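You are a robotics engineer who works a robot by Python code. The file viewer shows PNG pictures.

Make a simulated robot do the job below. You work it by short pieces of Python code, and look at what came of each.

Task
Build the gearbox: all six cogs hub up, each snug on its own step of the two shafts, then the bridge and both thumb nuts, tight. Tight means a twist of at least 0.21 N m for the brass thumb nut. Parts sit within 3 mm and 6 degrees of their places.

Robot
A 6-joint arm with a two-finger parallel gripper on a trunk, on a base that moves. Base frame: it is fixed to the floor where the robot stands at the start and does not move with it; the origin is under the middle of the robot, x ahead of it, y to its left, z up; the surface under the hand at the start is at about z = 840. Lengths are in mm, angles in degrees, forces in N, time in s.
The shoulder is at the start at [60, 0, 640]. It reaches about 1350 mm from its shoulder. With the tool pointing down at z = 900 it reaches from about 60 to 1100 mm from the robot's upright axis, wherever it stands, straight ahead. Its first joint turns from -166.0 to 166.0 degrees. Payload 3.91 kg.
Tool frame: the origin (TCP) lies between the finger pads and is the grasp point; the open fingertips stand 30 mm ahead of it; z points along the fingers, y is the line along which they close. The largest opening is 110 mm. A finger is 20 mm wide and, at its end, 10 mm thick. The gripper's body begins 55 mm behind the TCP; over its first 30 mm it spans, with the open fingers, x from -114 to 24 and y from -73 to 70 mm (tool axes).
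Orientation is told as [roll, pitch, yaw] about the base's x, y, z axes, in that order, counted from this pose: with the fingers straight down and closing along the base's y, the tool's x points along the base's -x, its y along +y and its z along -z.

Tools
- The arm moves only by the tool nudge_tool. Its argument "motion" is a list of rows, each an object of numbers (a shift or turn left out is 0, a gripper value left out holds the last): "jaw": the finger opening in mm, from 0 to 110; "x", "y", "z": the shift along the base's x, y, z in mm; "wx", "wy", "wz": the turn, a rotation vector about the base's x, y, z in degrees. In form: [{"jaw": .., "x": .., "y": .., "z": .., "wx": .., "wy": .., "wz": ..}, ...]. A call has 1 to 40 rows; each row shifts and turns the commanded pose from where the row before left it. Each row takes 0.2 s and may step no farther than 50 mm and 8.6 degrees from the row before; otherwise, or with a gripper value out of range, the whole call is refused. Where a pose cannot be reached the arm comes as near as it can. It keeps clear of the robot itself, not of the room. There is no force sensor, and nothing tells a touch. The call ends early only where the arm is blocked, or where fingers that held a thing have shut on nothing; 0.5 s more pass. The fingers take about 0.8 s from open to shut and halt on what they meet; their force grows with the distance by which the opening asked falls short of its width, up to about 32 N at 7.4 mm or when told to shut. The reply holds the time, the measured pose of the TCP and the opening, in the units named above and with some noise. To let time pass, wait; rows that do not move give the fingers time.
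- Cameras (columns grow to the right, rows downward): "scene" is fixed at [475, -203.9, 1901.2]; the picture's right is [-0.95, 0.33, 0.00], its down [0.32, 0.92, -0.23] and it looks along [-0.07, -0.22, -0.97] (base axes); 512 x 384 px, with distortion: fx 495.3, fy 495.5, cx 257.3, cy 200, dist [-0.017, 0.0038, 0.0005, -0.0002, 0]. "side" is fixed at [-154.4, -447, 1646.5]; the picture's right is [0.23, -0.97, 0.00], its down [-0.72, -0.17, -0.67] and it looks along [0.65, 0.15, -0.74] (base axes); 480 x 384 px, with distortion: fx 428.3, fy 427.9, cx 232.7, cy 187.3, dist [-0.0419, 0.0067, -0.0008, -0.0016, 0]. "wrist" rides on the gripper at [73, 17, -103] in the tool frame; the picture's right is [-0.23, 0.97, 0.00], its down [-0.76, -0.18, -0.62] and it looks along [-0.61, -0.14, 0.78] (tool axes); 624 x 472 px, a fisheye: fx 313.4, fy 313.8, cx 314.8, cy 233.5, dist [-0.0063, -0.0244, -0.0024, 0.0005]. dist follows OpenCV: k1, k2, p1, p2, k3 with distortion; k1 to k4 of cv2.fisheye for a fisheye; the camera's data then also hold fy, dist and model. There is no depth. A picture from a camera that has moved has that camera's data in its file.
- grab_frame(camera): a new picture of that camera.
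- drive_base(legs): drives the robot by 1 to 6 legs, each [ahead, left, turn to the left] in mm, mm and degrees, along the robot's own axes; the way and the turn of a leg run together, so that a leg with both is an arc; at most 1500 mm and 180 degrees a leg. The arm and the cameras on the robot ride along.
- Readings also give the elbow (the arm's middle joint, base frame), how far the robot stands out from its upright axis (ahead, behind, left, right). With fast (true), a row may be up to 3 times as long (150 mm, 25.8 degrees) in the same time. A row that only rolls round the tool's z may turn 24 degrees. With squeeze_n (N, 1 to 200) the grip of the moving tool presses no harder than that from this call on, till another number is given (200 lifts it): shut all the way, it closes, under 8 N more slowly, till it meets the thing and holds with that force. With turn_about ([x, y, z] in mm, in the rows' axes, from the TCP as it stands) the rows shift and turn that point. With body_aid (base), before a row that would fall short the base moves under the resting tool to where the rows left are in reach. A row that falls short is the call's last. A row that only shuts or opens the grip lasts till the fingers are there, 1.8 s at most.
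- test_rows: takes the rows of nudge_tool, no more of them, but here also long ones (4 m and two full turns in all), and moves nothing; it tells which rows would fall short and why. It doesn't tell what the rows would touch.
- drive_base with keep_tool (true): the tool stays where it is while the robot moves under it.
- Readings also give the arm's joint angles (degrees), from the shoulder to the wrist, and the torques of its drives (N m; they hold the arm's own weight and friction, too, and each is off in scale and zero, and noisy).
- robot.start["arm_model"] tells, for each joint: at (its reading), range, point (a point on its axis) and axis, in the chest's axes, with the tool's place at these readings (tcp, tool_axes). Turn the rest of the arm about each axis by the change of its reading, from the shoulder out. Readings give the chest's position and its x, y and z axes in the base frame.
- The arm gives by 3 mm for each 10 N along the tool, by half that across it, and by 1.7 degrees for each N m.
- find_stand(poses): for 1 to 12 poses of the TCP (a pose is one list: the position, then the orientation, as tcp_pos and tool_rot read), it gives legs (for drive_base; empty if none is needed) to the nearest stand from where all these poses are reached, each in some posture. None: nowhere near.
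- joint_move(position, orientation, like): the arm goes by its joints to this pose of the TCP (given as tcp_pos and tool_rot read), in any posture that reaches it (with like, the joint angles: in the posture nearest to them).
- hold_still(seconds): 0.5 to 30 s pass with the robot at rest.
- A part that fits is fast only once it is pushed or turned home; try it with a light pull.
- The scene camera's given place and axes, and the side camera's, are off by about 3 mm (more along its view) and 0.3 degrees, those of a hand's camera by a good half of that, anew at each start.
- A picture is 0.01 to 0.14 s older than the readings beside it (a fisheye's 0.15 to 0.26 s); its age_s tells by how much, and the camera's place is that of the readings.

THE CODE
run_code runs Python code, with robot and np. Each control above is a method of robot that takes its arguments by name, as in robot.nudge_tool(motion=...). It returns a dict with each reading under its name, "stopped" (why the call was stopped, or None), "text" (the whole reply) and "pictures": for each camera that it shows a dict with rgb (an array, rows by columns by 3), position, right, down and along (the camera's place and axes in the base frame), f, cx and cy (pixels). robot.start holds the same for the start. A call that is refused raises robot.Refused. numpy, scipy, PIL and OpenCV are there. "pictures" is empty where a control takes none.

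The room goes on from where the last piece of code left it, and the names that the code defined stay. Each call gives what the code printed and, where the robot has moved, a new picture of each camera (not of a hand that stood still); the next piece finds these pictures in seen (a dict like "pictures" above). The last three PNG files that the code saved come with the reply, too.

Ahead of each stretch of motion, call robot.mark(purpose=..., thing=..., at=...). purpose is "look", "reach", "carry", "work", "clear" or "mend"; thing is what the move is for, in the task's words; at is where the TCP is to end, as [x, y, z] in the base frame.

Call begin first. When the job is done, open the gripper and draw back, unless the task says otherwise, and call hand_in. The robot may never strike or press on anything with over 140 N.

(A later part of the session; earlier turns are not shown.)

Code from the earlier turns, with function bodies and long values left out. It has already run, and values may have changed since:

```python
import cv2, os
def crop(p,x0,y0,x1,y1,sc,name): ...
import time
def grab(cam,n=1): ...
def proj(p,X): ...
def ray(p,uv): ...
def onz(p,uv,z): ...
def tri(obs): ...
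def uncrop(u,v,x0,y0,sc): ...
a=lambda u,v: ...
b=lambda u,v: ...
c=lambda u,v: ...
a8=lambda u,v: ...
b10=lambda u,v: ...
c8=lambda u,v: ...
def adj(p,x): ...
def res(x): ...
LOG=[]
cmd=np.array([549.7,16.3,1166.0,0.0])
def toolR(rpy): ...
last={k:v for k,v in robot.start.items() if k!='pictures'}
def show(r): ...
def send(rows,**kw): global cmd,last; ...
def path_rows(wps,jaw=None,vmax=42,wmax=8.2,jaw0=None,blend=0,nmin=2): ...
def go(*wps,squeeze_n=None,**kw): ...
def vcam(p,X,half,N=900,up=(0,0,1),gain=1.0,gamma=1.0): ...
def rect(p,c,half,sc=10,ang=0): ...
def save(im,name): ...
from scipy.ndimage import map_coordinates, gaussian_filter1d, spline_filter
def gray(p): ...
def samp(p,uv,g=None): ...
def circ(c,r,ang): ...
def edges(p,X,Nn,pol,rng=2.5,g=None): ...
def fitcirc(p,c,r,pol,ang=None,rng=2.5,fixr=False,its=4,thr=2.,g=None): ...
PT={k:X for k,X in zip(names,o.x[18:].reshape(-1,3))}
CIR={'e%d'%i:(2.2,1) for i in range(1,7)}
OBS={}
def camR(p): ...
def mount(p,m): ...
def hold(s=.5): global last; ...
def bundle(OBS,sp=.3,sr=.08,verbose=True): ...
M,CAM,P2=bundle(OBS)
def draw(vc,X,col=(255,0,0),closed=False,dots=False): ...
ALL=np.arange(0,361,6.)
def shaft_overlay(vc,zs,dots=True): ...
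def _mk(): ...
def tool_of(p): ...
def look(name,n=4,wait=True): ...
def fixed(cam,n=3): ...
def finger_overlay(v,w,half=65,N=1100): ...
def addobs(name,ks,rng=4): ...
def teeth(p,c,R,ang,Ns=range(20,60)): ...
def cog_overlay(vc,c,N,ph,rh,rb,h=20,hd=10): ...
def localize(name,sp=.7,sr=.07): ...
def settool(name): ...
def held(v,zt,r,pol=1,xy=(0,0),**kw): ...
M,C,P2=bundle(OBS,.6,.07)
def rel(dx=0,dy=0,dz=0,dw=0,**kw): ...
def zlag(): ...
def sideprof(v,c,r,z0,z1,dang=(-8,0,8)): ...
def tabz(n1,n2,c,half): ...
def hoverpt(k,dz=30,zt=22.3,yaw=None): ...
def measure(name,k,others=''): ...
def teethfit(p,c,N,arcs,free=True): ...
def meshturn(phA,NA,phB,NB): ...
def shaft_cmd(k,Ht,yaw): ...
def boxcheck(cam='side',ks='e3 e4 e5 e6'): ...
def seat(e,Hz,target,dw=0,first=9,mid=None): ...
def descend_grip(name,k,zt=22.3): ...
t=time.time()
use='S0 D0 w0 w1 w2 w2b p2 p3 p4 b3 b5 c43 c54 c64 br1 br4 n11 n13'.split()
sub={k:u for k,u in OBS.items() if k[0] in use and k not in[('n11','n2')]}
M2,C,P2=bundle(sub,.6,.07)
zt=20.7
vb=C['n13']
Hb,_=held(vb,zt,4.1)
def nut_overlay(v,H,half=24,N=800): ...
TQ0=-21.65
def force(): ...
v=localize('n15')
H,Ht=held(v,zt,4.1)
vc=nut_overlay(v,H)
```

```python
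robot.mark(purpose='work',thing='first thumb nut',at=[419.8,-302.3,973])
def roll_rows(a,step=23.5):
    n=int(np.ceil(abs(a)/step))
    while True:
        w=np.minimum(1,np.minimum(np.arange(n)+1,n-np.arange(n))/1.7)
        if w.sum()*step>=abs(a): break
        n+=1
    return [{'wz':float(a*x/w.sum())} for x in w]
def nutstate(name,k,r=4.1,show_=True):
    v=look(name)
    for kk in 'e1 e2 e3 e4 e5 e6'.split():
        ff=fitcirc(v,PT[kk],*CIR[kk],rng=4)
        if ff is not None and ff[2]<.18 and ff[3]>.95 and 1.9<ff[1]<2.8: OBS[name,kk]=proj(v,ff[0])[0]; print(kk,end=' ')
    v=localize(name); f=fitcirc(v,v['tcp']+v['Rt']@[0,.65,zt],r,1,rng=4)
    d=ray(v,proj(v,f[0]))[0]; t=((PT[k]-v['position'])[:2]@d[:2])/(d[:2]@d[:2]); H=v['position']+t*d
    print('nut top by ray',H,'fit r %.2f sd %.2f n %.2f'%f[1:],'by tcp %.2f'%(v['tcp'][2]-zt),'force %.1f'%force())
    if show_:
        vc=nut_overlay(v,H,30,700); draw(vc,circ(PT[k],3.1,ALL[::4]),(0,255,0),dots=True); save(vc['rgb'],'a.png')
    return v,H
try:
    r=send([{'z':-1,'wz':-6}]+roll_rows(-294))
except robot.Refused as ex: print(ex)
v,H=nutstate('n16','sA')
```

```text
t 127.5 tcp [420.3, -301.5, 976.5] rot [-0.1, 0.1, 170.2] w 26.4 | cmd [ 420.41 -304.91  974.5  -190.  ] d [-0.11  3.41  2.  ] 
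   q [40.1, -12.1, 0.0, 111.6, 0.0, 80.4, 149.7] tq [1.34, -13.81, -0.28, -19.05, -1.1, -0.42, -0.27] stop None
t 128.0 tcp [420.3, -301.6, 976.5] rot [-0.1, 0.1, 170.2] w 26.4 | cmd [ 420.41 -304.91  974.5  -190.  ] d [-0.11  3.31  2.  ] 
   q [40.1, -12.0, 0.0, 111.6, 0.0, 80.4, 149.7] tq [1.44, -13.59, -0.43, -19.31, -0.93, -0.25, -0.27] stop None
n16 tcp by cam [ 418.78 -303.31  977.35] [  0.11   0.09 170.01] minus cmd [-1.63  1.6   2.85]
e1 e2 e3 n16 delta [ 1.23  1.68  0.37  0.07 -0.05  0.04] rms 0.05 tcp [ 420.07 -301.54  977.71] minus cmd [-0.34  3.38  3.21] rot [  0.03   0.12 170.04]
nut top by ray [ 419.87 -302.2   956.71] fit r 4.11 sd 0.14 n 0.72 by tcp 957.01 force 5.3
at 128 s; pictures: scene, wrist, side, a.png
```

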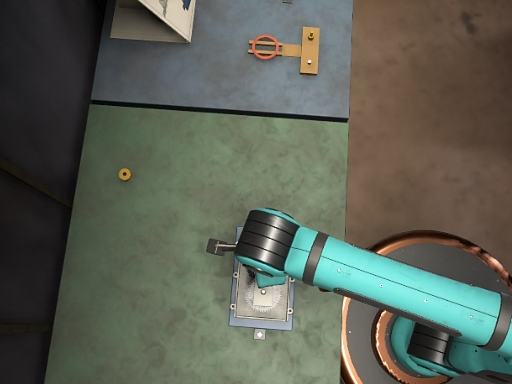

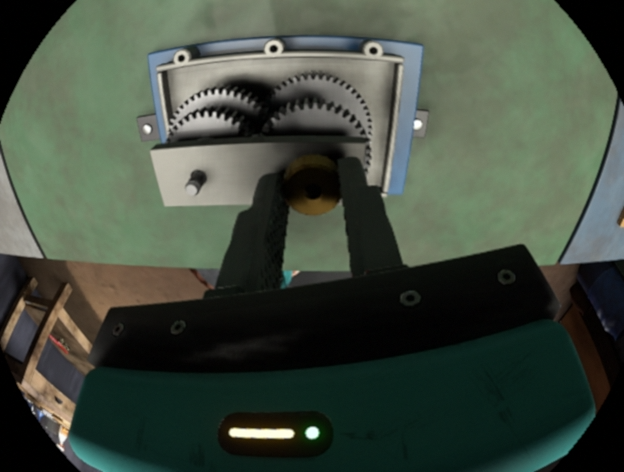

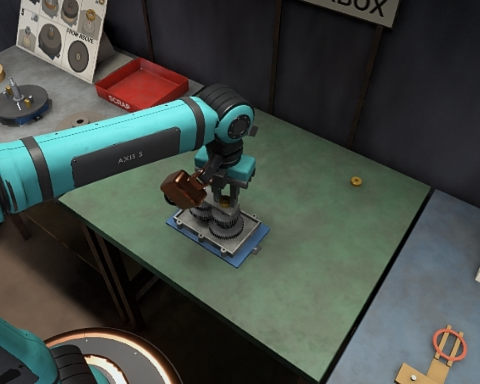

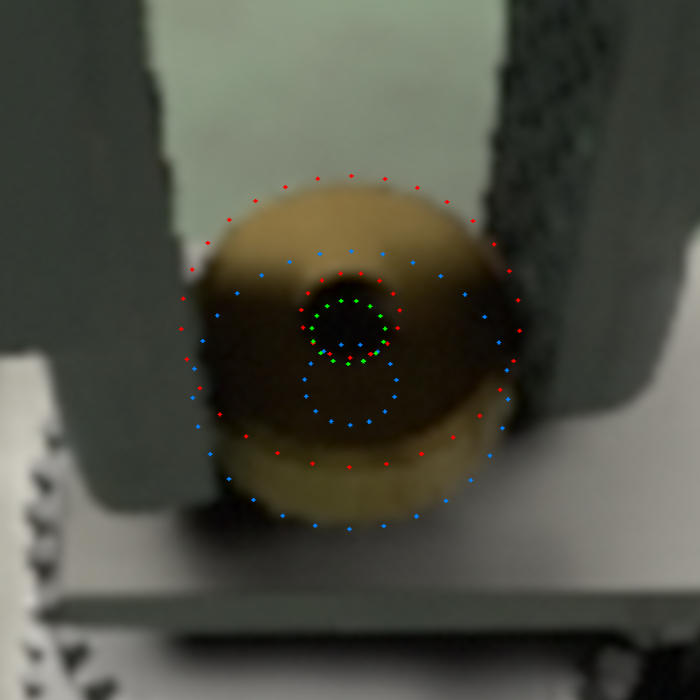

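```python
r=send([{'x':.2,'y':.8,'z':1.4},{'jaw':38}]+roll_rows(120-cmd[3])+[{'jaw':0}]); print(force())
v=look('n17',wait=False); held(v,zt,4.1); vc=nut_overlay(v,held(v,zt,4.1)[0],30,700); save(vc['rgb'],'b.png')
r=send([{'z':-1.3,'wz':-6}]+roll_rows(-314))
v,H=nutstate('n18','sA')
```

```text
t 132.6 tcp [420.2, -302.9, 978.6] rot [0.1, 0.0, 120.1] w 26.4 | cmd [ 420.61 -304.11  975.9   120.  ] d [-0.41  1.21  2.7 ] 
   q [40.1, -12.1, 0.0, 111.7, -0.1, 80.4, -160.3] tq [-1.71, -16.88, -0.23, -21.1, 0.62, 0.69, -0.31] stop None
1.2499999999999936
n17 tcp by cam [ 418.21 -302.55  978.29] [  0.17   0.13 120.05] minus cmd [-2.4   1.56  2.39]
held at [ 417.79 -303.21  957.59] in tool [ 0.31  0.64 20.7 ] r 4.17 sd 0.11 n 0.75
held at [ 417.79 -303.21  957.59] in tool [ 0.31  0.64 20.7 ] r 4.17 sd 0.11 n 0.75
t 136.5 tcp [419.7, -302.7, 976.1] rot [0.3, -0.1, 159.9] w 26.6 | cmd [ 420.61 -304.11  974.6  -200.  ] d [-0.91  1.41  1.5 ] 
   q [40.0, -12.1, 0.0, 111.8, -0.1, 80.2, 160.0] tq [-2.03, -16.82, -0.41, -21.24, 0.75, 0.16, -0.58] stop None
t 137.0 tcp [419.7, -302.7, 976.1] rot [0.3, -0.1, 159.8] w 26.6 | cmd [ 420.61 -304.11  974.6  -200.  ] d [-0.91  1.41  1.5 ] 
   q [40.0, -12.1, 0.0, 111.8, -0.2, 80.3, 160.1] tq [-1.92, -16.52, -0.22, -21.39, 0.61, 0.24, -0.28] stop None
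n18 tcp by cam [ 419.52 -303.24  976.86] [  0.17  -0.01 159.82] minus cmd [-1.09  0.88  2.26]
e1 e2 e3 n18 delta [ 0.21  1.69 -0.62  0.06 -0.01  0.01] rms 0.05 tcp [ 419.74 -301.45  976.27] minus cmd [-0.88  2.67  1.67] rot [  0.11  -0.02 159.82]
nut top by ray [ 419.96 -302.11  955.74] fit r 4.30 sd 0.16 n 0.35 by tcp 955.57 force 0.6
at 137 s; pictures: scene, wrist, side, b.png, a.png
```

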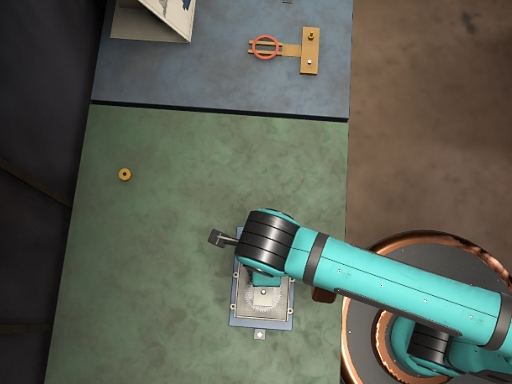

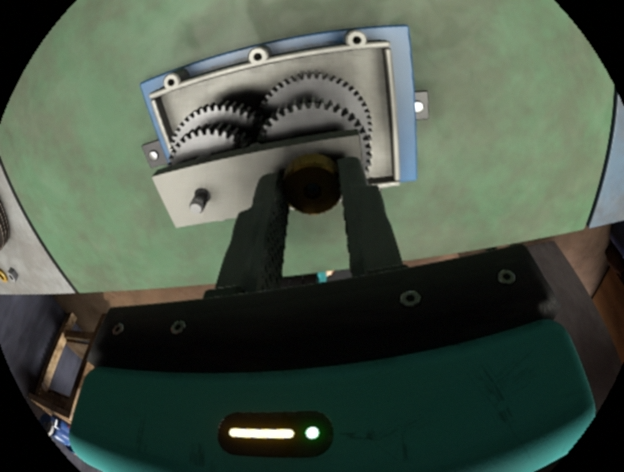

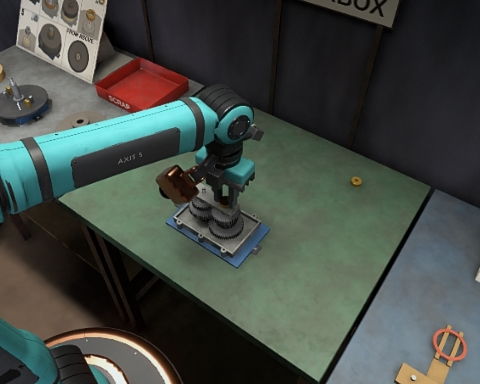

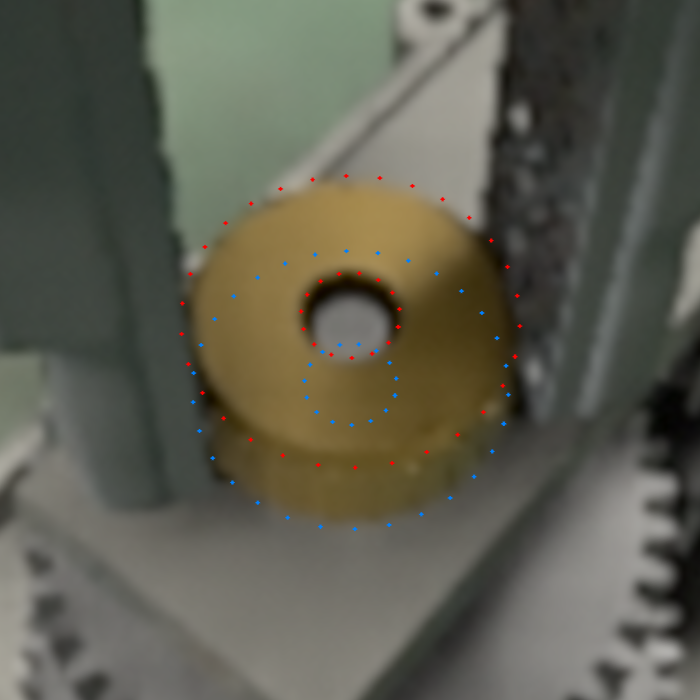

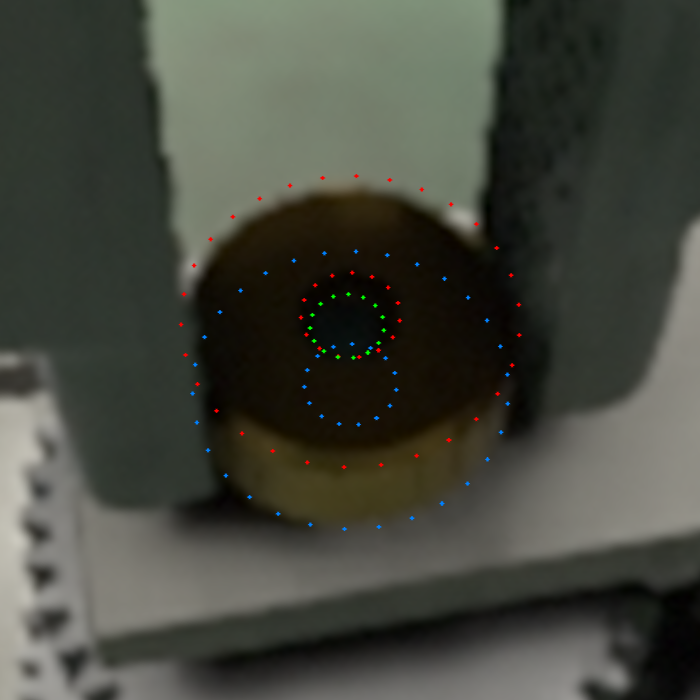

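```python
r=send([{'jaw':38}]+[{'x':-.1,'y':-.35,'wz':6}]+roll_rows(114-cmd[3])+[{'jaw':0}],squeeze_n=16); print(force())
def nutquick(name,k,fn='b.png'):
    v=look(name,wait=False)
    for kk in 'e1 e2 e3 e4 e5 e6'.split():
        ff=fitcirc(v,PT[kk],*CIR[kk],rng=4)
        if ff is not None and ff[2]<.18 and ff[3]>.95 and 1.9<ff[1]<2.8: OBS[name,kk]=proj(v,ff[0])[0]; print(kk,end=' ')
    v=localize(name); H=np.r_[PT[k][:2],v['tcp'][2]-zt]; print('side',sideprof(v,PT[k],13.7,936,962))
    vc=nut_overlay(v,H,30,700); draw(vc,circ(PT[k],3.1,ALL[::4]),(0,255,0),dots=True); save(vc['rgb'],fn); return v
nutquick('n19','sA')
for n in('n15','n16','n18'): print(n,sideprof(CAM[n],PT['sA'],13.7,936,962))
r=send([{'z':-1.3,'wz':-6}]+roll_rows(-314))
v,H=nutstate('n1a','sA'); print(sideprof(v,PT['sA'],13.7,936,962))
```

```text
t 141.9 tcp [419.8, -303.2, 976.4] rot [0.0, -0.1, 120.1] w 26.8 | cmd [ 420.51 -304.46  974.6   120.  ] d [-0.71  1.26  1.8 ] 
   q [40.2, -12.0, 0.0, 111.8, 0.1, 80.3, -160.2] tq [-0.49, -16.06, -0.24, -21.66, -0.11, 0.18, -0.32] stop None
-0.02272727272727628
n19 tcp by cam [ 419.62 -303.24  976.71] [ -0.08  -0.07 119.81] minus cmd [-0.89  1.23  2.11]
e1 e2 e3 e4 e6 n19 delta [ 0.59  1.24 -0.56  0.    0.01  0.05] rms 0.16 tcp [ 420.15 -302.    976.16] minus cmd [-0.37  2.46  1.56] rot [ -0.07  -0.07 119.85]
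side [(944.7, -8.5), (954.7, -3.8), (957.7, 9.8), (960.4, -1.6)]
n15 [(936.8, -1.6), (938.5, -1.9), (944.5, -1.9), (946.9, -3.2), (957.1, -3.6), (959.7, 22.8)]
n16 [(940.0, -1.8), (945.6, 4.5), (955.4, -5.6), (958.9, -5.9)]
n18 [(937.2, -4.8), (941.0, -3.4), (954.0, -5.3), (957.7, -6.1)]
t 145.6 tcp [419.5, -302.4, 975.3] rot [0.1, 0.0, 160.3] w 26.8 | cmd [ 420.51 -304.46  973.3  -200.  ] d [-1.01  2.06  2.  ] 
   q [40.1, -12.1, 0.0, 111.9, 0.1, 80.1, 159.6] tq [-0.19, -16.43, -0.18, -21.62, 0.06, -0.13, -0.38] stop None
t 146.1 tcp [419.5, -302.4, 975.3] rot [0.1, -0.1, 160.3] w 26.8 | cmd [ 420.51 -304.46  973.3  -200.  ] d [-1.01  2.06  2.  ] 
   q [40.1, -12.1, 0.0, 111.9, 0.0, 80.1, 159.6] tq [-0.22, -16.89, -0.34, -21.73, -0.11, 0.02, -0.35] stop None
n1a tcp by cam [ 419.44 -303.13  975.44] [ -0.02  -0.03 160.2 ] minus cmd [-1.07  1.33  2.14]
e1 e2 e3 n1a delta [ 0.56  1.36 -0.65  0.05 -0.02  0.01] rms 0.07 tcp [ 420.03 -301.69  974.8 ] minus cmd [-0.49  2.77  1.5 ] rot [ -0.07  -0.02 160.22]
nut top by ray [ 419.87 -302.25  954.61] fit r 4.35 sd 0.21 n 0.65 by tcp 954.10 force -0.2
[(937.1, -3.5), (941.5, -3.7), (952.6, -3.6), (956.5, -5.3)]
at 146 s; pictures: scene, wrist, side, b.png, a.png
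```

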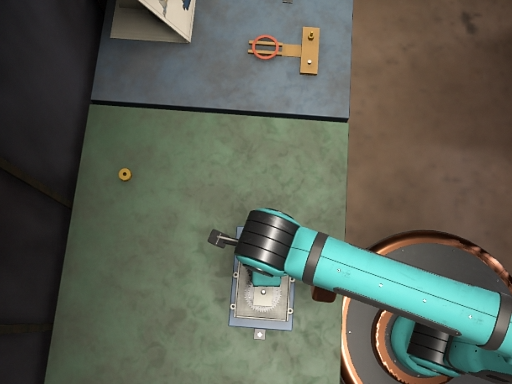

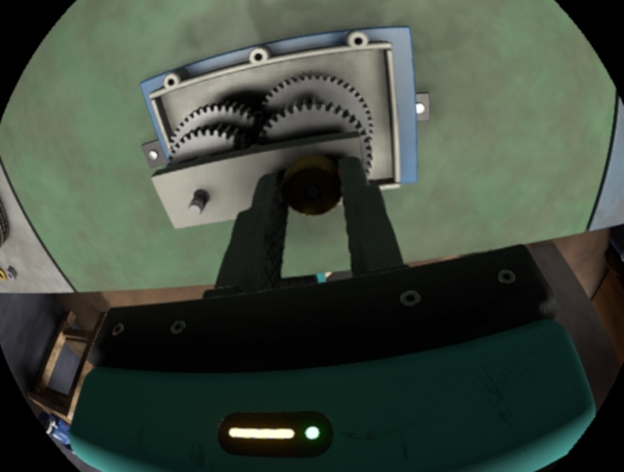

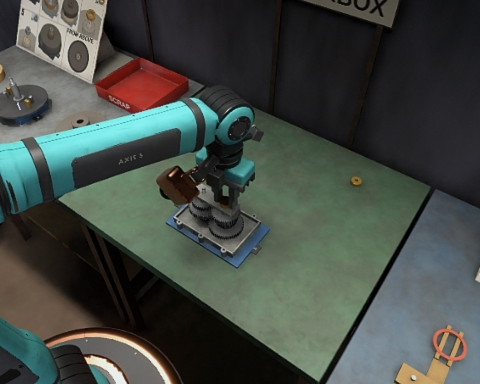

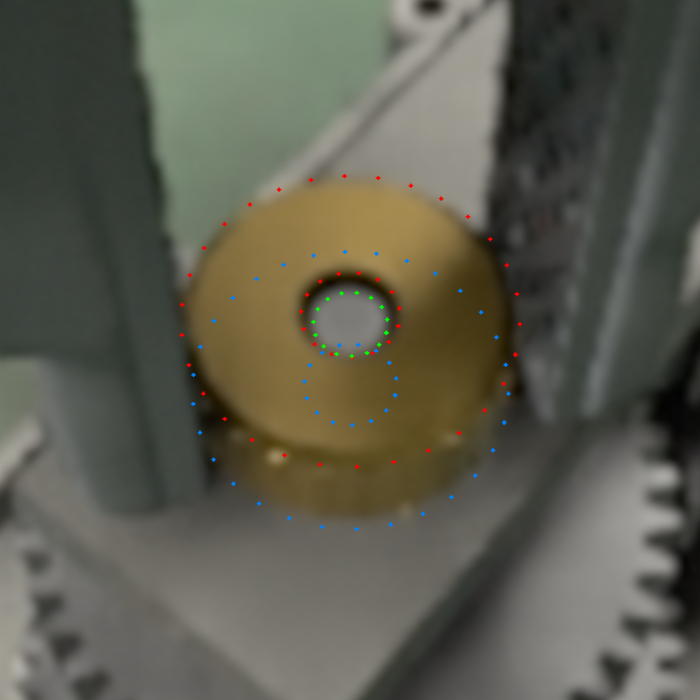

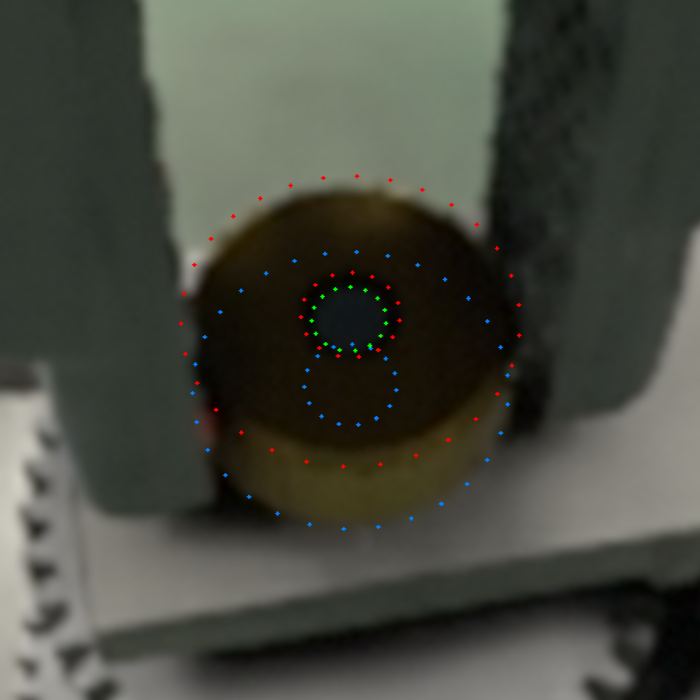

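```python
T7=np.mean([l['joint torques'][6] for c,l in LOG]); print(T7,np.std([l['joint torques'][6] for c,l in LOG]))
def twist(): return last['joint torques'][6]-T7
def regrip(y0,**kw): return send([{'jaw':38}]+roll_rows(y0-cmd[3])+[{'jaw':0}],**kw)
r=regrip(120); nutquick('n1b','sA')
for i in range(2):
    r=send([{'z':-.62,'wz':-6}]+roll_rows(-154)); print('twist %.2f force %.1f'%(twist(),force()))
    if twist()>.15: break
v,H=nutstate('n1c','sA'); print(sideprof(v,PT['sA'],13.7,936,962),twist())
```

```text
-0.3005504587155964 0.050535387953090816
t 151.1 tcp [419.3, -302.7, 975.2] rot [-0.1, 0.0, 120.1] w 27.4 | cmd [ 420.51 -304.46  973.3   120.  ] d [-1.21  1.76  1.9 ] 
   q [40.2, -12.1, 0.0, 111.9, 0.2, 80.0, -160.3] tq [-0.63, -16.89, -0.17, -21.57, 0.34, -0.05, -0.31] stop None
n1b tcp by cam [ 418.77 -302.38  974.43] [ -0.14   0.09 119.96] minus cmd [-1.75  2.08  1.13]
e1 e2 e3 e4 e6 n1b delta [ 1.4   0.56  0.19  0.02 -0.03  0.01] rms 0.11 tcp [ 420.2  -301.79  974.63] minus cmd [-0.31  2.67  1.33] rot [ -0.17   0.09 119.97]
side [(943.6, -9.5), (952.4, -2.2), (957.1, 5.1)]
t 153.6 tcp [418.6, -302.1, 974.7] rot [0.0, 0.3, -40.3] w 27.4 | cmd [ 420.51 -304.46  972.68  -40.  ] d [-1.91  2.36  2.02] 
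   q [40.1, -12.0, 0.0, 111.9, 0.0, 80.3, 0.1] tq [-0.36, -17.24, -0.39, -24.16, 0.14, -1.84, -0.56] stop None
twist -0.26 force -5.7
t 155.8 tcp [420.8, -302.0, 973.4] rot [0.0, 0.1, 160.0] w 27.2 | cmd [ 420.51 -304.46  972.06 -200.  ] d [0.29 2.46 1.34] 
   q [40.1, -12.1, 0.0, 112.1, 0.0, 79.9, 159.7] tq [-0.08, -16.47, -0.18, -21.55, -0.11, -0.12, -0.27] stop None
twist 0.03 force 0.2
t 156.3 tcp [420.8, -302.0, 973.4] rot [0.0, 0.1, 160.0] w 27.2 | cmd [ 420.51 -304.46  972.06 -200.  ] d [0.29 2.46 1.34] 
   q [40.1, -12.1, 0.0, 112.1, 0.0, 79.9, 159.7] tq [-0.17, -17.14, -0.14, -21.46, -0.12, -0.09, -0.35] stop None
n1c tcp by cam [ 419.81 -303.35  972.83] [  0.02   0.05 160.13] minus cmd [-0.71  1.11  0.77]
e1 e2 e3 n1c delta [ 0.04  1.6   0.43  0.07 -0.   -0.01] rms 0.07 tcp [ 419.86 -301.62  973.31] minus cmd [-0.65  2.84  1.25] rot [ -0.05   0.03 160.11]
nut top by ray [ 419.89 -302.21  953.44] fit r 4.27 sd 0.18 n 0.52 by tcp 952.61 force 0.4
[(936.8, -3.4), (941.2, -5.1), (951.1, -2.7), (955.4, -6.4)] -0.0494495412844036
at 156 s; pictures: scene, wrist, side, b.png, a.png
```

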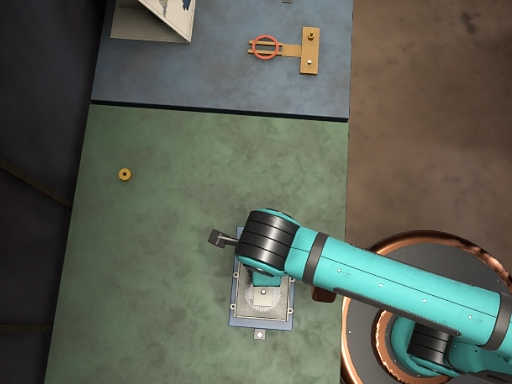

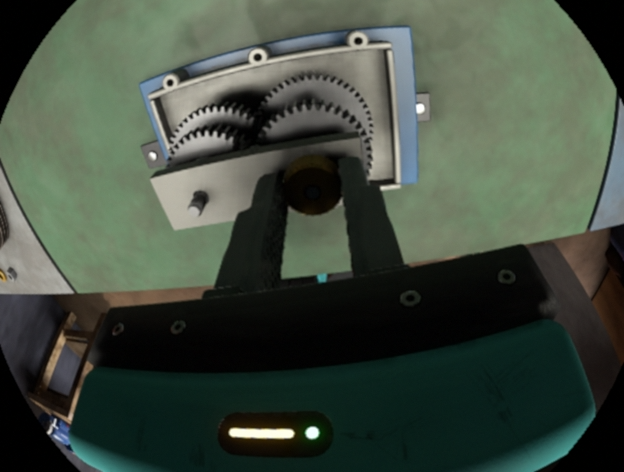

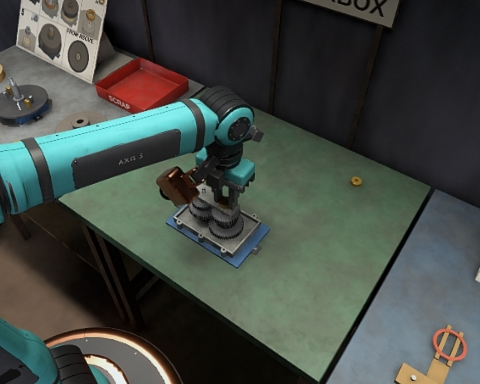

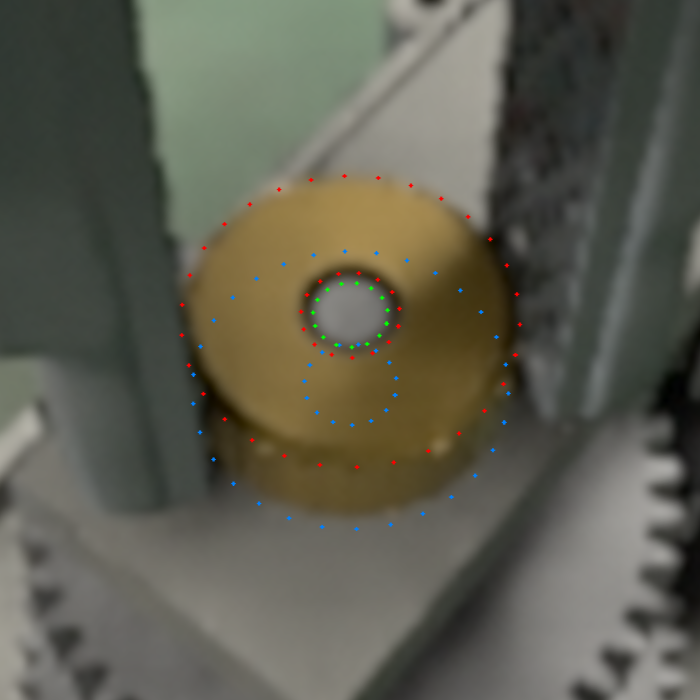

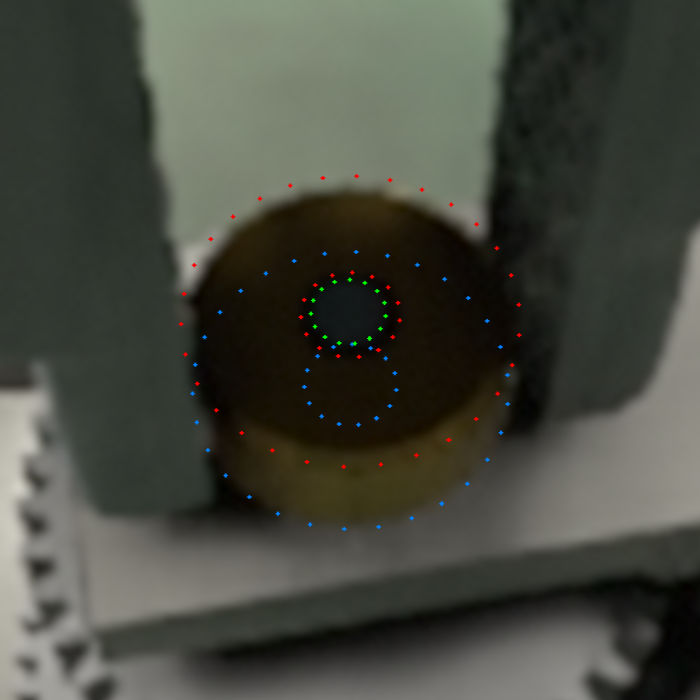

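```python
r=regrip(120); nutquick('n1d','sA')
for a in(200,120):
    r=send([{'z':-a/360*1.1,'wz':-6}]+roll_rows(-(a-6))+[{}]); print('twist %.2f force %.1f'%(twist(),force()))
    if twist()>.13: break
v,H=nutstate('n1e','sA'); print(sideprof(v,PT['sA'],13.7,936,962),twist())
```

```text
t 161.2 tcp [420.0, -302.8, 974.1] rot [0.1, -0.3, 120.1] w 26.7 | cmd [ 420.51 -304.46  972.06  120.  ] d [-0.51  1.66  2.04] 
   q [40.1, -11.9, 0.0, 111.9, 0.0, 80.1, -160.2] tq [-2.15, -16.71, -0.43, -21.39, 0.66, 0.36, -0.24] stop None
n1d tcp by cam [ 420.39 -303.56  973.32] [  0.11  -0.27 120.01] minus cmd [-0.13  0.9   1.26]
e1 e2 e3 e4 e6 n1d delta [ 0.47  1.13 -0.03  0.   -0.    0.01] rms 0.13 tcp [ 420.84 -302.43  973.29] minus cmd [0.33 2.03 1.23] rot [  0.11  -0.27 120.02]
side [(942.1, -9.6), (952.0, -1.8), (955.6, 4.8)]
t 163.9 tcp [420.4, -302.5, 971.8] rot [-0.4, 0.0, -79.3] w 27.2 | cmd [ 420.51 -304.46  971.45  -80.  ] d [-0.11  1.96  0.35] 
   q [40.0, -12.0, 0.0, 112.1, -0.3, 80.0, 39.5] tq [-2.03, -16.74, -0.3, -21.8, 0.69, -0.47, -0.03] stop None
twist 0.27 force -0.3
t 164.4 tcp [420.4, -302.5, 971.8] rot [-0.4, 0.0, -79.4] w 27.2 | cmd [ 420.51 -304.46  971.45  -80.  ] d [-0.11  1.96  0.35] 
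   q [40.0, -12.0, 0.0, 112.1, -0.3, 80.0, 39.6] tq [-1.81, -16.57, -0.26, -22.06, 0.67, -0.48, 0.01] stop None
n1e tcp by cam [ 419.77 -303.93  973.13] [ -0.32  -0.03 -79.47] minus cmd [-0.75  0.53  1.69]
e2 e3 e4 e5 n1e delta [-0.22  0.64 -0.57  0.03  0.   -0.09] rms 0.10 tcp [ 419.43 -303.24  972.53] minus cmd [-1.08  1.22  1.08] rot [ -0.32  -0.   -79.56]
nut top by ray [ 419.68 -302.34  953.01] fit r 4.35 sd 0.09 n 0.93 by tcp 951.83 force -0.9
[(941.0, -7.2), (949.3, 8.2), (951.5, -7.7), (954.5, 14.4)] 0.3105504587155964
at 164 s; pictures: scene, wrist, side, b.png, a.png
```

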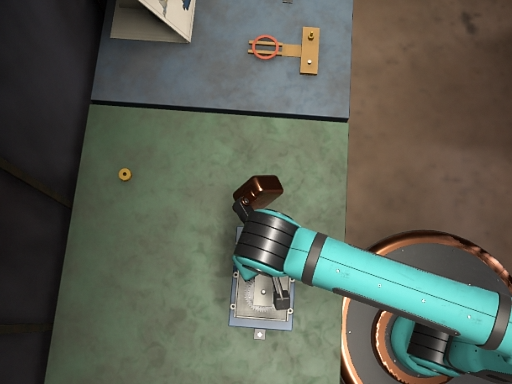

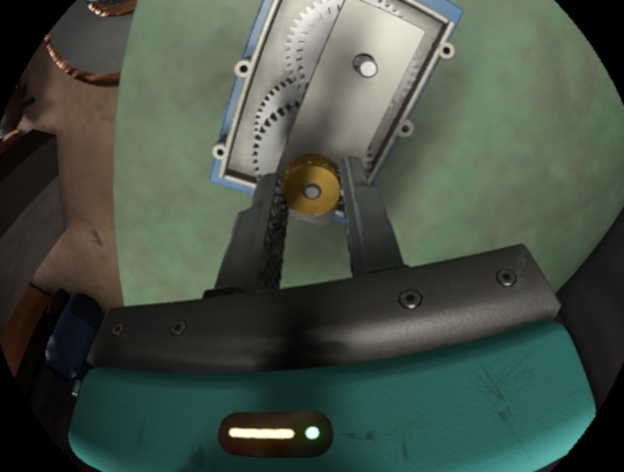

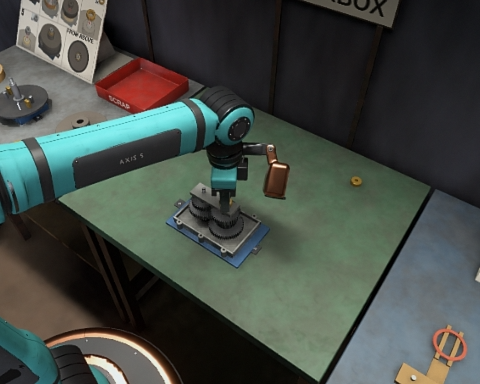

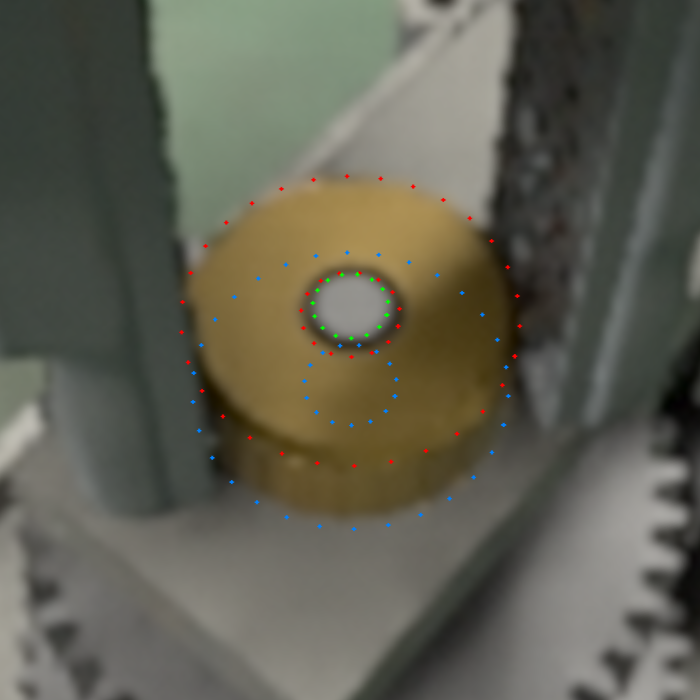

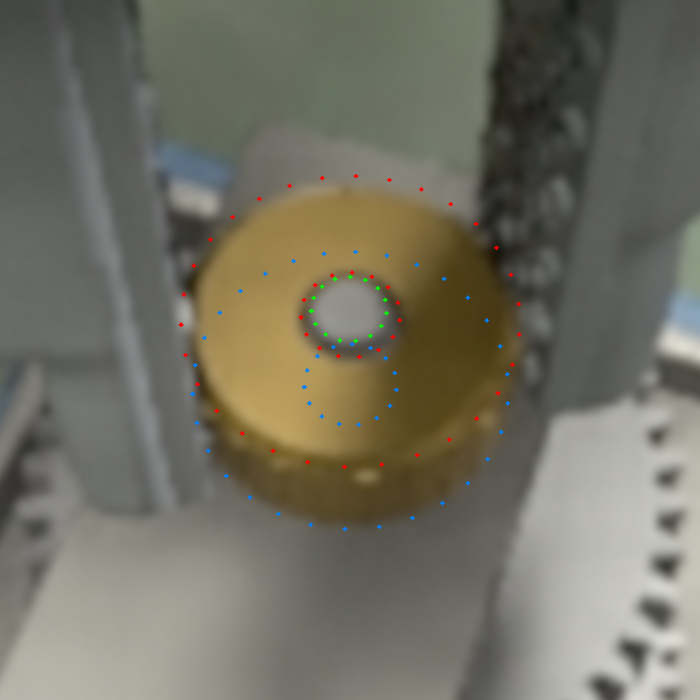

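```python
r=send([{'jaw':0},{'wz':-5},{'wz':-6},{'wz':-5},{'wz':-2},{}],squeeze_n=22); tw=[twist()]
hold(); tw.append(twist()); print(tw)
v=look('n1f',wait=False)
save(np.hstack([vcam(CAM[n],CAM[n]['tcp']+CAM[n]['Rt']@[0,.6,25],20,600,gamma=.7)['rgb'] for n in('n1e','n1f')]),'a.png')
```

```text
t 165.8 tcp [420.2, -302.4, 972.1] rot [-0.2, 0.2, -97.7] w 27.2 | cmd [ 420.51 -304.46  971.45  -98.  ] d [-0.31  2.06  0.65] 
   q [40.2, -12.0, 0.0, 112.0, 0.1, 80.1, 57.6] tq [0.27, -16.47, -0.4, -22.09, -0.1, -0.46, -0.24] stop None
t 166.3 tcp [420.2, -302.5, 972.1] rot [-0.2, 0.2, -97.9] w 27.1 | cmd [ 420.51 -304.46  971.45  -98.  ] d [-0.31  1.96  0.65] 
   q [40.2, -12.0, 0.0, 112.0, 0.1, 80.1, 57.6] tq [-0.16, -17.41, 0.06, -22.03, -0.57, -0.68, -0.16] stop None
[np.float64(0.06055045871559639), np.float64(0.14055045871559638)]
n1f tcp by cam [ 418.83 -303.15  973.23] [ -0.16   0.33 -97.89] minus cmd [-1.68  1.31  1.78]
at 166 s; pictures: scene, wrist, side, a.png
```

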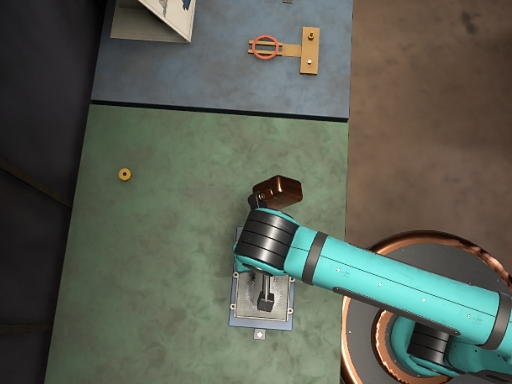

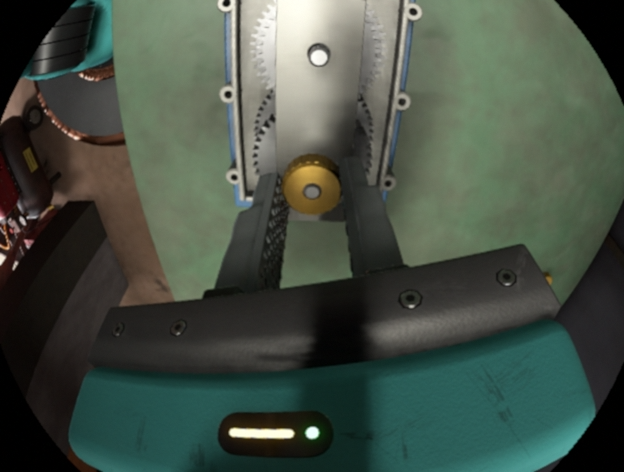

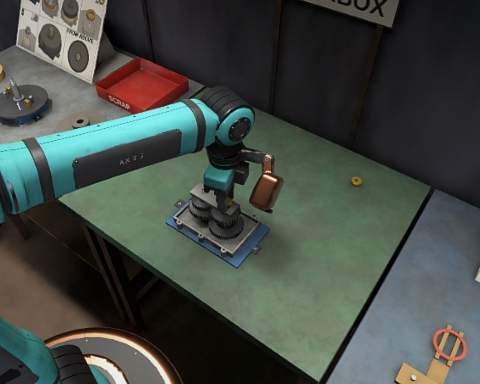

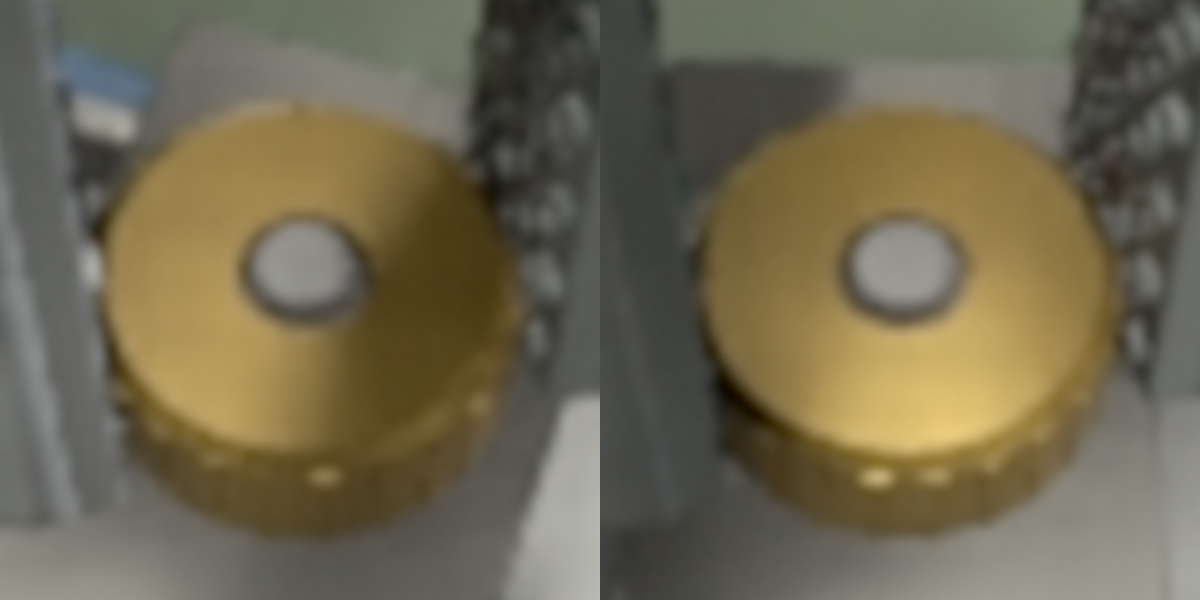

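```python
tw=[]
for i in range(5):
    r=send([{'wz':-3},{'wz':-1.5}]); tw.append((round(twist(),2),round((last['tool_rot'][2]-cmd[3]+180)%360-180,1),last['grip_width']))
    if len(tw)>1 and min(tw[-1][0],tw[-2][0])>.33: break
print(tw)
v=look('n1g'); print(twist())
save(np.hstack([vcam(CAM[n],CAM[n]['tcp']+CAM[n]['Rt']@[0,.6,25],20,600,gamma=.7)['rgb'] for n in('n1f','n1g')]),'a.png')
```

```text
t 167.0 tcp [420.1, -302.9, 972.1] rot [-0.3, 0.2, -102.1] w 26.6 | cmd [ 420.51 -304.46  971.45 -102.5 ] d [-0.41  1.56  0.65] 
   q [40.2, -12.0, 0.0, 112.0, 0.1, 80.2, 62.0] tq [-1.95, -18.65, -0.37, -23.26, 0.64, 0.0, -0.11] stop None
t 167.7 tcp [420.1, -302.6, 972.1] rot [-0.1, 0.1, -106.2] w 26.6 | cmd [ 420.51 -304.46  971.45 -107.  ] d [-0.41  1.86  0.65] 
   q [40.2, -12.0, 0.0, 112.0, 0.1, 80.1, 66.0] tq [-1.13, -17.0, -0.26, -24.36, 0.37, -1.18, -0.03] stop None
t 168.4 tcp [420.0, -302.8, 972.2] rot [-0.1, 0.1, -111.1] w 26.6 | cmd [ 420.51 -304.46  971.45 -111.5 ] d [-0.51  1.66  0.75] 
   q [40.2, -12.0, 0.0, 112.0, 0.1, 80.0, 70.8] tq [-0.94, -17.44, -0.45, -23.65, 0.63, -1.65, 0.0] stop None
t 169.1 tcp [420.1, -303.1, 973.8] rot [0.0, 0.1, -115.4] w 27.0 | cmd [ 420.51 -304.46  971.45 -116.  ] d [-0.41  1.36  2.35] 
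   q [40.2, -12.0, 0.0, 112.1, 0.1, 80.0, 75.2] tq [-0.48, -15.56, -0.3, -22.72, 0.4, -1.56, -0.07] stop None
t 169.7 tcp [419.9, -303.5, 973.7] rot [-0.2, 0.1, -119.8] w 27.3 | cmd [ 420.51 -304.46  971.45 -120.5 ] d [-0.61  0.96  2.25] 
   q [40.2, -12.0, 0.0, 112.0, 0.1, 80.1, 79.7] tq [-0.11, -16.3, -0.23, -22.24, 0.13, -0.46, -0.12] stop None
[(np.float64(0.19), np.float64(0.4), 26.6), (np.float64(0.27), np.float64(0.8), 26.6), (np.float64(0.3), np.float64(0.4), 26.6), (np.float64(0.23), np.float64(0.6), 27.0), (np.float64(0.18), np.float64(0.7), 27.3)]
t 170.2 tcp [419.8, -303.5, 973.7] rot [-0.2, 0.1, -119.9] w 27.2 | cmd [ 420.51 -304.46  971.45 -120.5 ] d [-0.71  0.96  2.25] 
   q [40.3, -12.0, 0.0, 112.0, 0.1, 80.1, 79.7] tq [-0.3, -16.76, -0.24, -21.74, 0.02, -0.51, -0.02] stop None
n1g tcp by cam [ 418.54 -303.75  972.77] [  -0.19    0.07 -120.1 ] minus cmd [-1.97  0.72  1.32]
0.28055045871559636
at 170 s; pictures: scene, wrist, side, a.png
```

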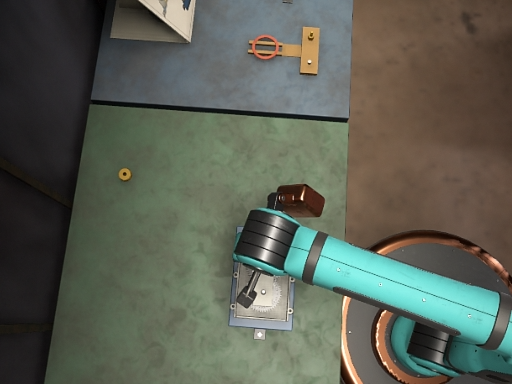

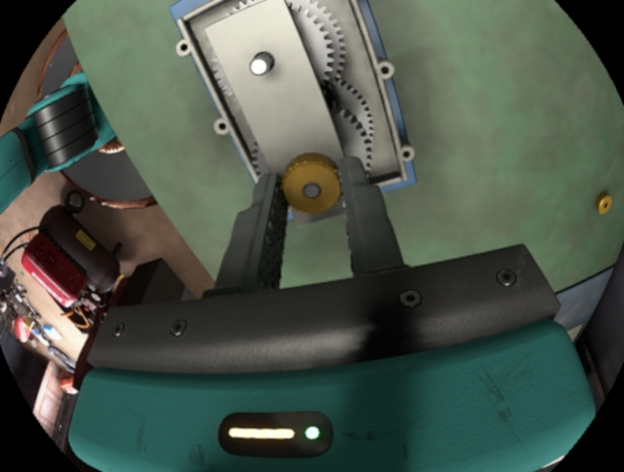

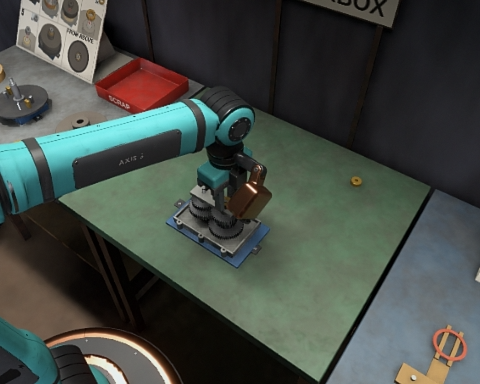

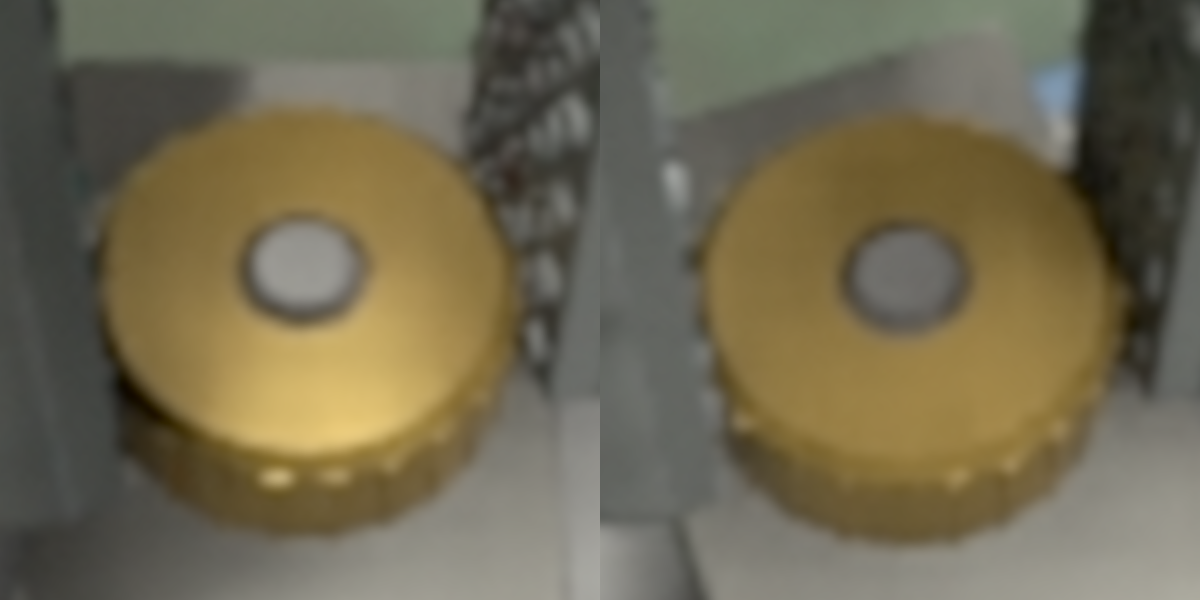

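```python
r=send([{'jaw':0},{'wz':-3},{'wz':-3},{'wz':-1.5}],squeeze_n=200)
def tinfo(): return (round(float(twist()),2),round(float((last['tool_rot'][2]-cmd[3]+180)%360-180),1),last['grip_width'])
tw=[tinfo()]
for i in range(4):
    if len(tw)>1 and min(tw[-1][0],tw[-2][0])>.33: break
    r=send([{'wz':-3.5},{'wz':-1.5}]); tw.append(tinfo())
print(tw)
v=look('n1h'); print(tinfo())
save(np.hstack([vcam(CAM[n],CAM[n]['tcp']+CAM[n]['Rt']@[0,.6,25],20,600,gamma=.7)['rgb'] for n in('n1g','n1h')]),'a.png')
```

```text
t 171.4 tcp [419.9, -303.3, 973.7] rot [-0.2, 0.1, -127.5] w 26.8 | cmd [ 420.51 -304.46  971.45 -128.  ] d [-0.61  1.16  2.25] 
   q [40.2, -12.0, 0.0, 112.0, 0.1, 80.1, 87.3] tq [-1.55, -15.26, -0.45, -23.12, 0.29, -1.52, -0.17] stop None
t 172.2 tcp [420.0, -303.0, 973.7] rot [0.0, 0.1, -132.8] w 26.7 | cmd [ 420.51 -304.46  971.45 -133.  ] d [-0.51  1.46  2.25] 
   q [40.2, -12.1, 0.0, 112.1, 0.1, 80.0, 92.6] tq [-0.04, -16.97, -0.34, -21.51, 0.12, -0.71, -0.14] stop None
t 173.1 tcp [419.9, -303.2, 973.7] rot [-0.3, 0.2, -137.4] w 26.0 | cmd [ 420.51 -304.46  971.45 -138.  ] d [-0.61  1.26  2.25] 
   q [40.2, -12.0, 0.0, 112.0, 0.1, 80.1, 97.1] tq [-0.04, -16.32, -0.11, -21.44, -0.11, -0.45, -0.04] stop None
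t 173.8 tcp [420.1, -303.0, 973.7] rot [-0.2, -0.1, -142.3] w 26.8 | cmd [ 420.51 -304.46  971.45 -143.  ] d [-0.41  1.46  2.25] 
   q [40.1, -12.0, 0.0, 112.0, 0.0, 80.2, 102.2] tq [-1.36, -15.34, -0.24, -22.58, 0.71, -0.89, 0.25] stop None
t 174.7 tcp [420.0, -302.9, 973.6] rot [-0.1, 0.0, -147.4] w 26.5 | cmd [ 420.51 -304.46  971.45 -148.  ] d [-0.51  1.56  2.15] 
   q [40.1, -12.1, 0.0, 112.1, 0.0, 80.0, 107.2] tq [-1.25, -17.42, -0.26, -21.39, 0.71, 0.16, -0.12] stop None
[(0.13, 0.5, 26.8), (0.16, 0.2, 26.7), (0.26, 0.6, 26.0), (0.55, 0.7, 26.8), (0.18, 0.6, 26.5)]
t 175.2 tcp [420.1, -302.9, 973.6] rot [0.0, -0.1, -147.6] w 26.5 | cmd [ 420.51 -304.46  971.45 -148.  ] d [-0.41  1.56  2.15] 
   q [40.1, -12.1, 0.0, 112.1, 0.0, 80.0, 107.5] tq [-1.43, -17.67, -0.39, -21.03, 0.39, -0.4, 0.09] stop None
n1h tcp by cam [ 417.75 -303.61  973.57] [  -0.03    0.03 -147.66] minus cmd [-2.76  0.85  2.12]
(0.39, 0.4, 26.5)
at 175 s; pictures: scene, wrist, side, a.png
```

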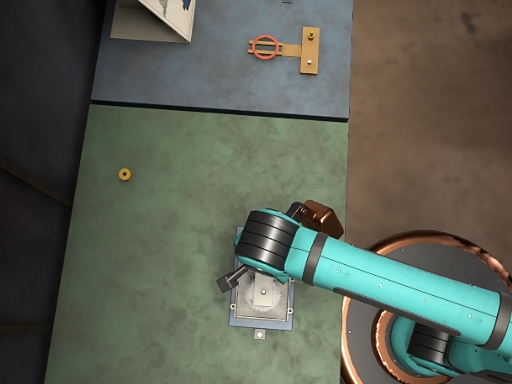

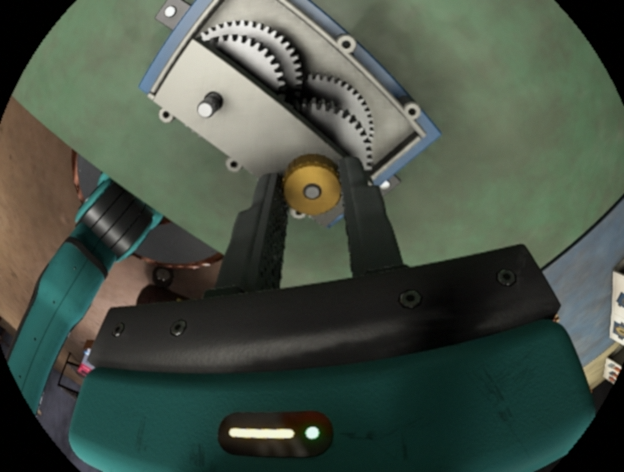

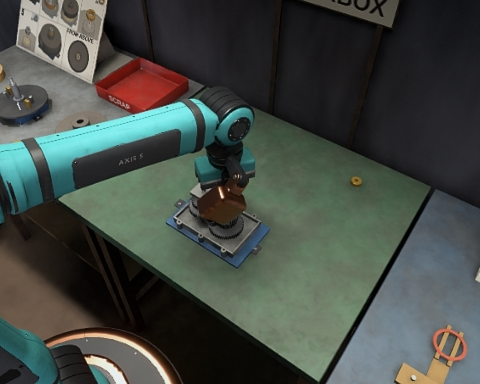

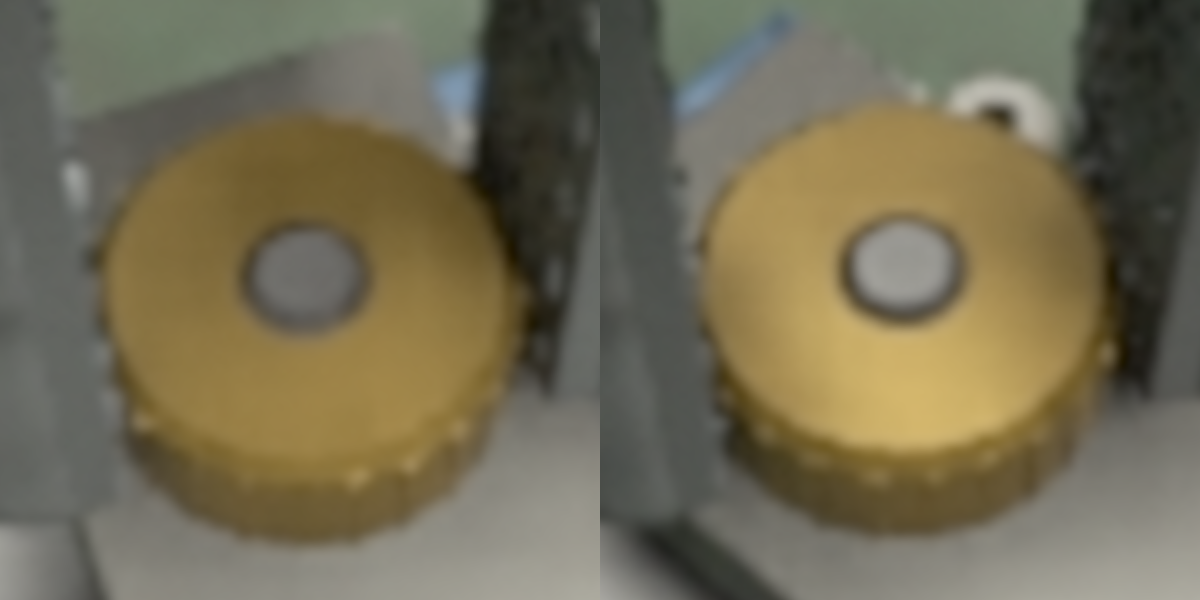

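```python
def unwrap(name,k,ztop=952.8,R=13.7):
    v=CAM[name]; f=fitcirc(v,v['tcp']+v['Rt']@[0,.65,v['tcp'][2]-953.9],3.2,-1,rng=3); c=f[0]
    a0=np.degrees(np.arctan2(*(v['position']-c)[1::-1])); A=np.arange(a0-65,a0+65,.25); Z=np.arange(ztop+1,ztop-14,-.1)
    I=np.array([samp(v,proj(v,circ([c[0],c[1],z],R,A))) for z in Z]); I=I-gaussian_filter1d(I,40,axis=1)
    out=[]
    for lo,hi in((12,35),(40,110),(115,140)):
        s=I[lo:hi].mean(0)*np.hanning(len(A)); Zs={N:np.sum(s*np.exp(1j*N*np.radians(A))) for N in range(16,33)}; N=max(Zs,key=lambda n:abs(Zs[n]))
        out.append((N,round(float(np.degrees(np.angle(Zs[24]))/24%15),1),round(float(abs(Zs[24])/len(A)*4),1)))
    print(name,'yaw %.1f'%v['cmd'][3],out); return A,I
rows=[]
for n in('n1e','n1f','n1g','n1h'):
    A,I=unwrap(n,'sA'); im=np.full((I.shape[0]+6,900),128.); o=int(round((A[0]+60)/.25)); im[:I.shape[0],o:o+I.shape[1]]=128+I*9; rows.append(im)
save(cv2.resize(np.vstack(rows),None,fx=1.4,fy=1.2),'a.png')
```

```text
n1e yaw -80.0 [(16, 1.9, 5.3), (25, 8.3, 0.5), (23, 9.3, 1.3)]
n1f yaw -98.0 [(23, 1.5, 10.8), (20, 14.7, 0.2), (22, 9.0, 2.4)]
n1g yaw -120.5 [(24, 14.7, 4.8), (23, 4.0, 0.7), (23, 6.2, 2.9)]
n1h yaw -148.0 [(23, 11.4, 5.6), (21, 3.0, 0.5), (23, 3.6, 2.0)]
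at 175 s; pictures: a.png
```

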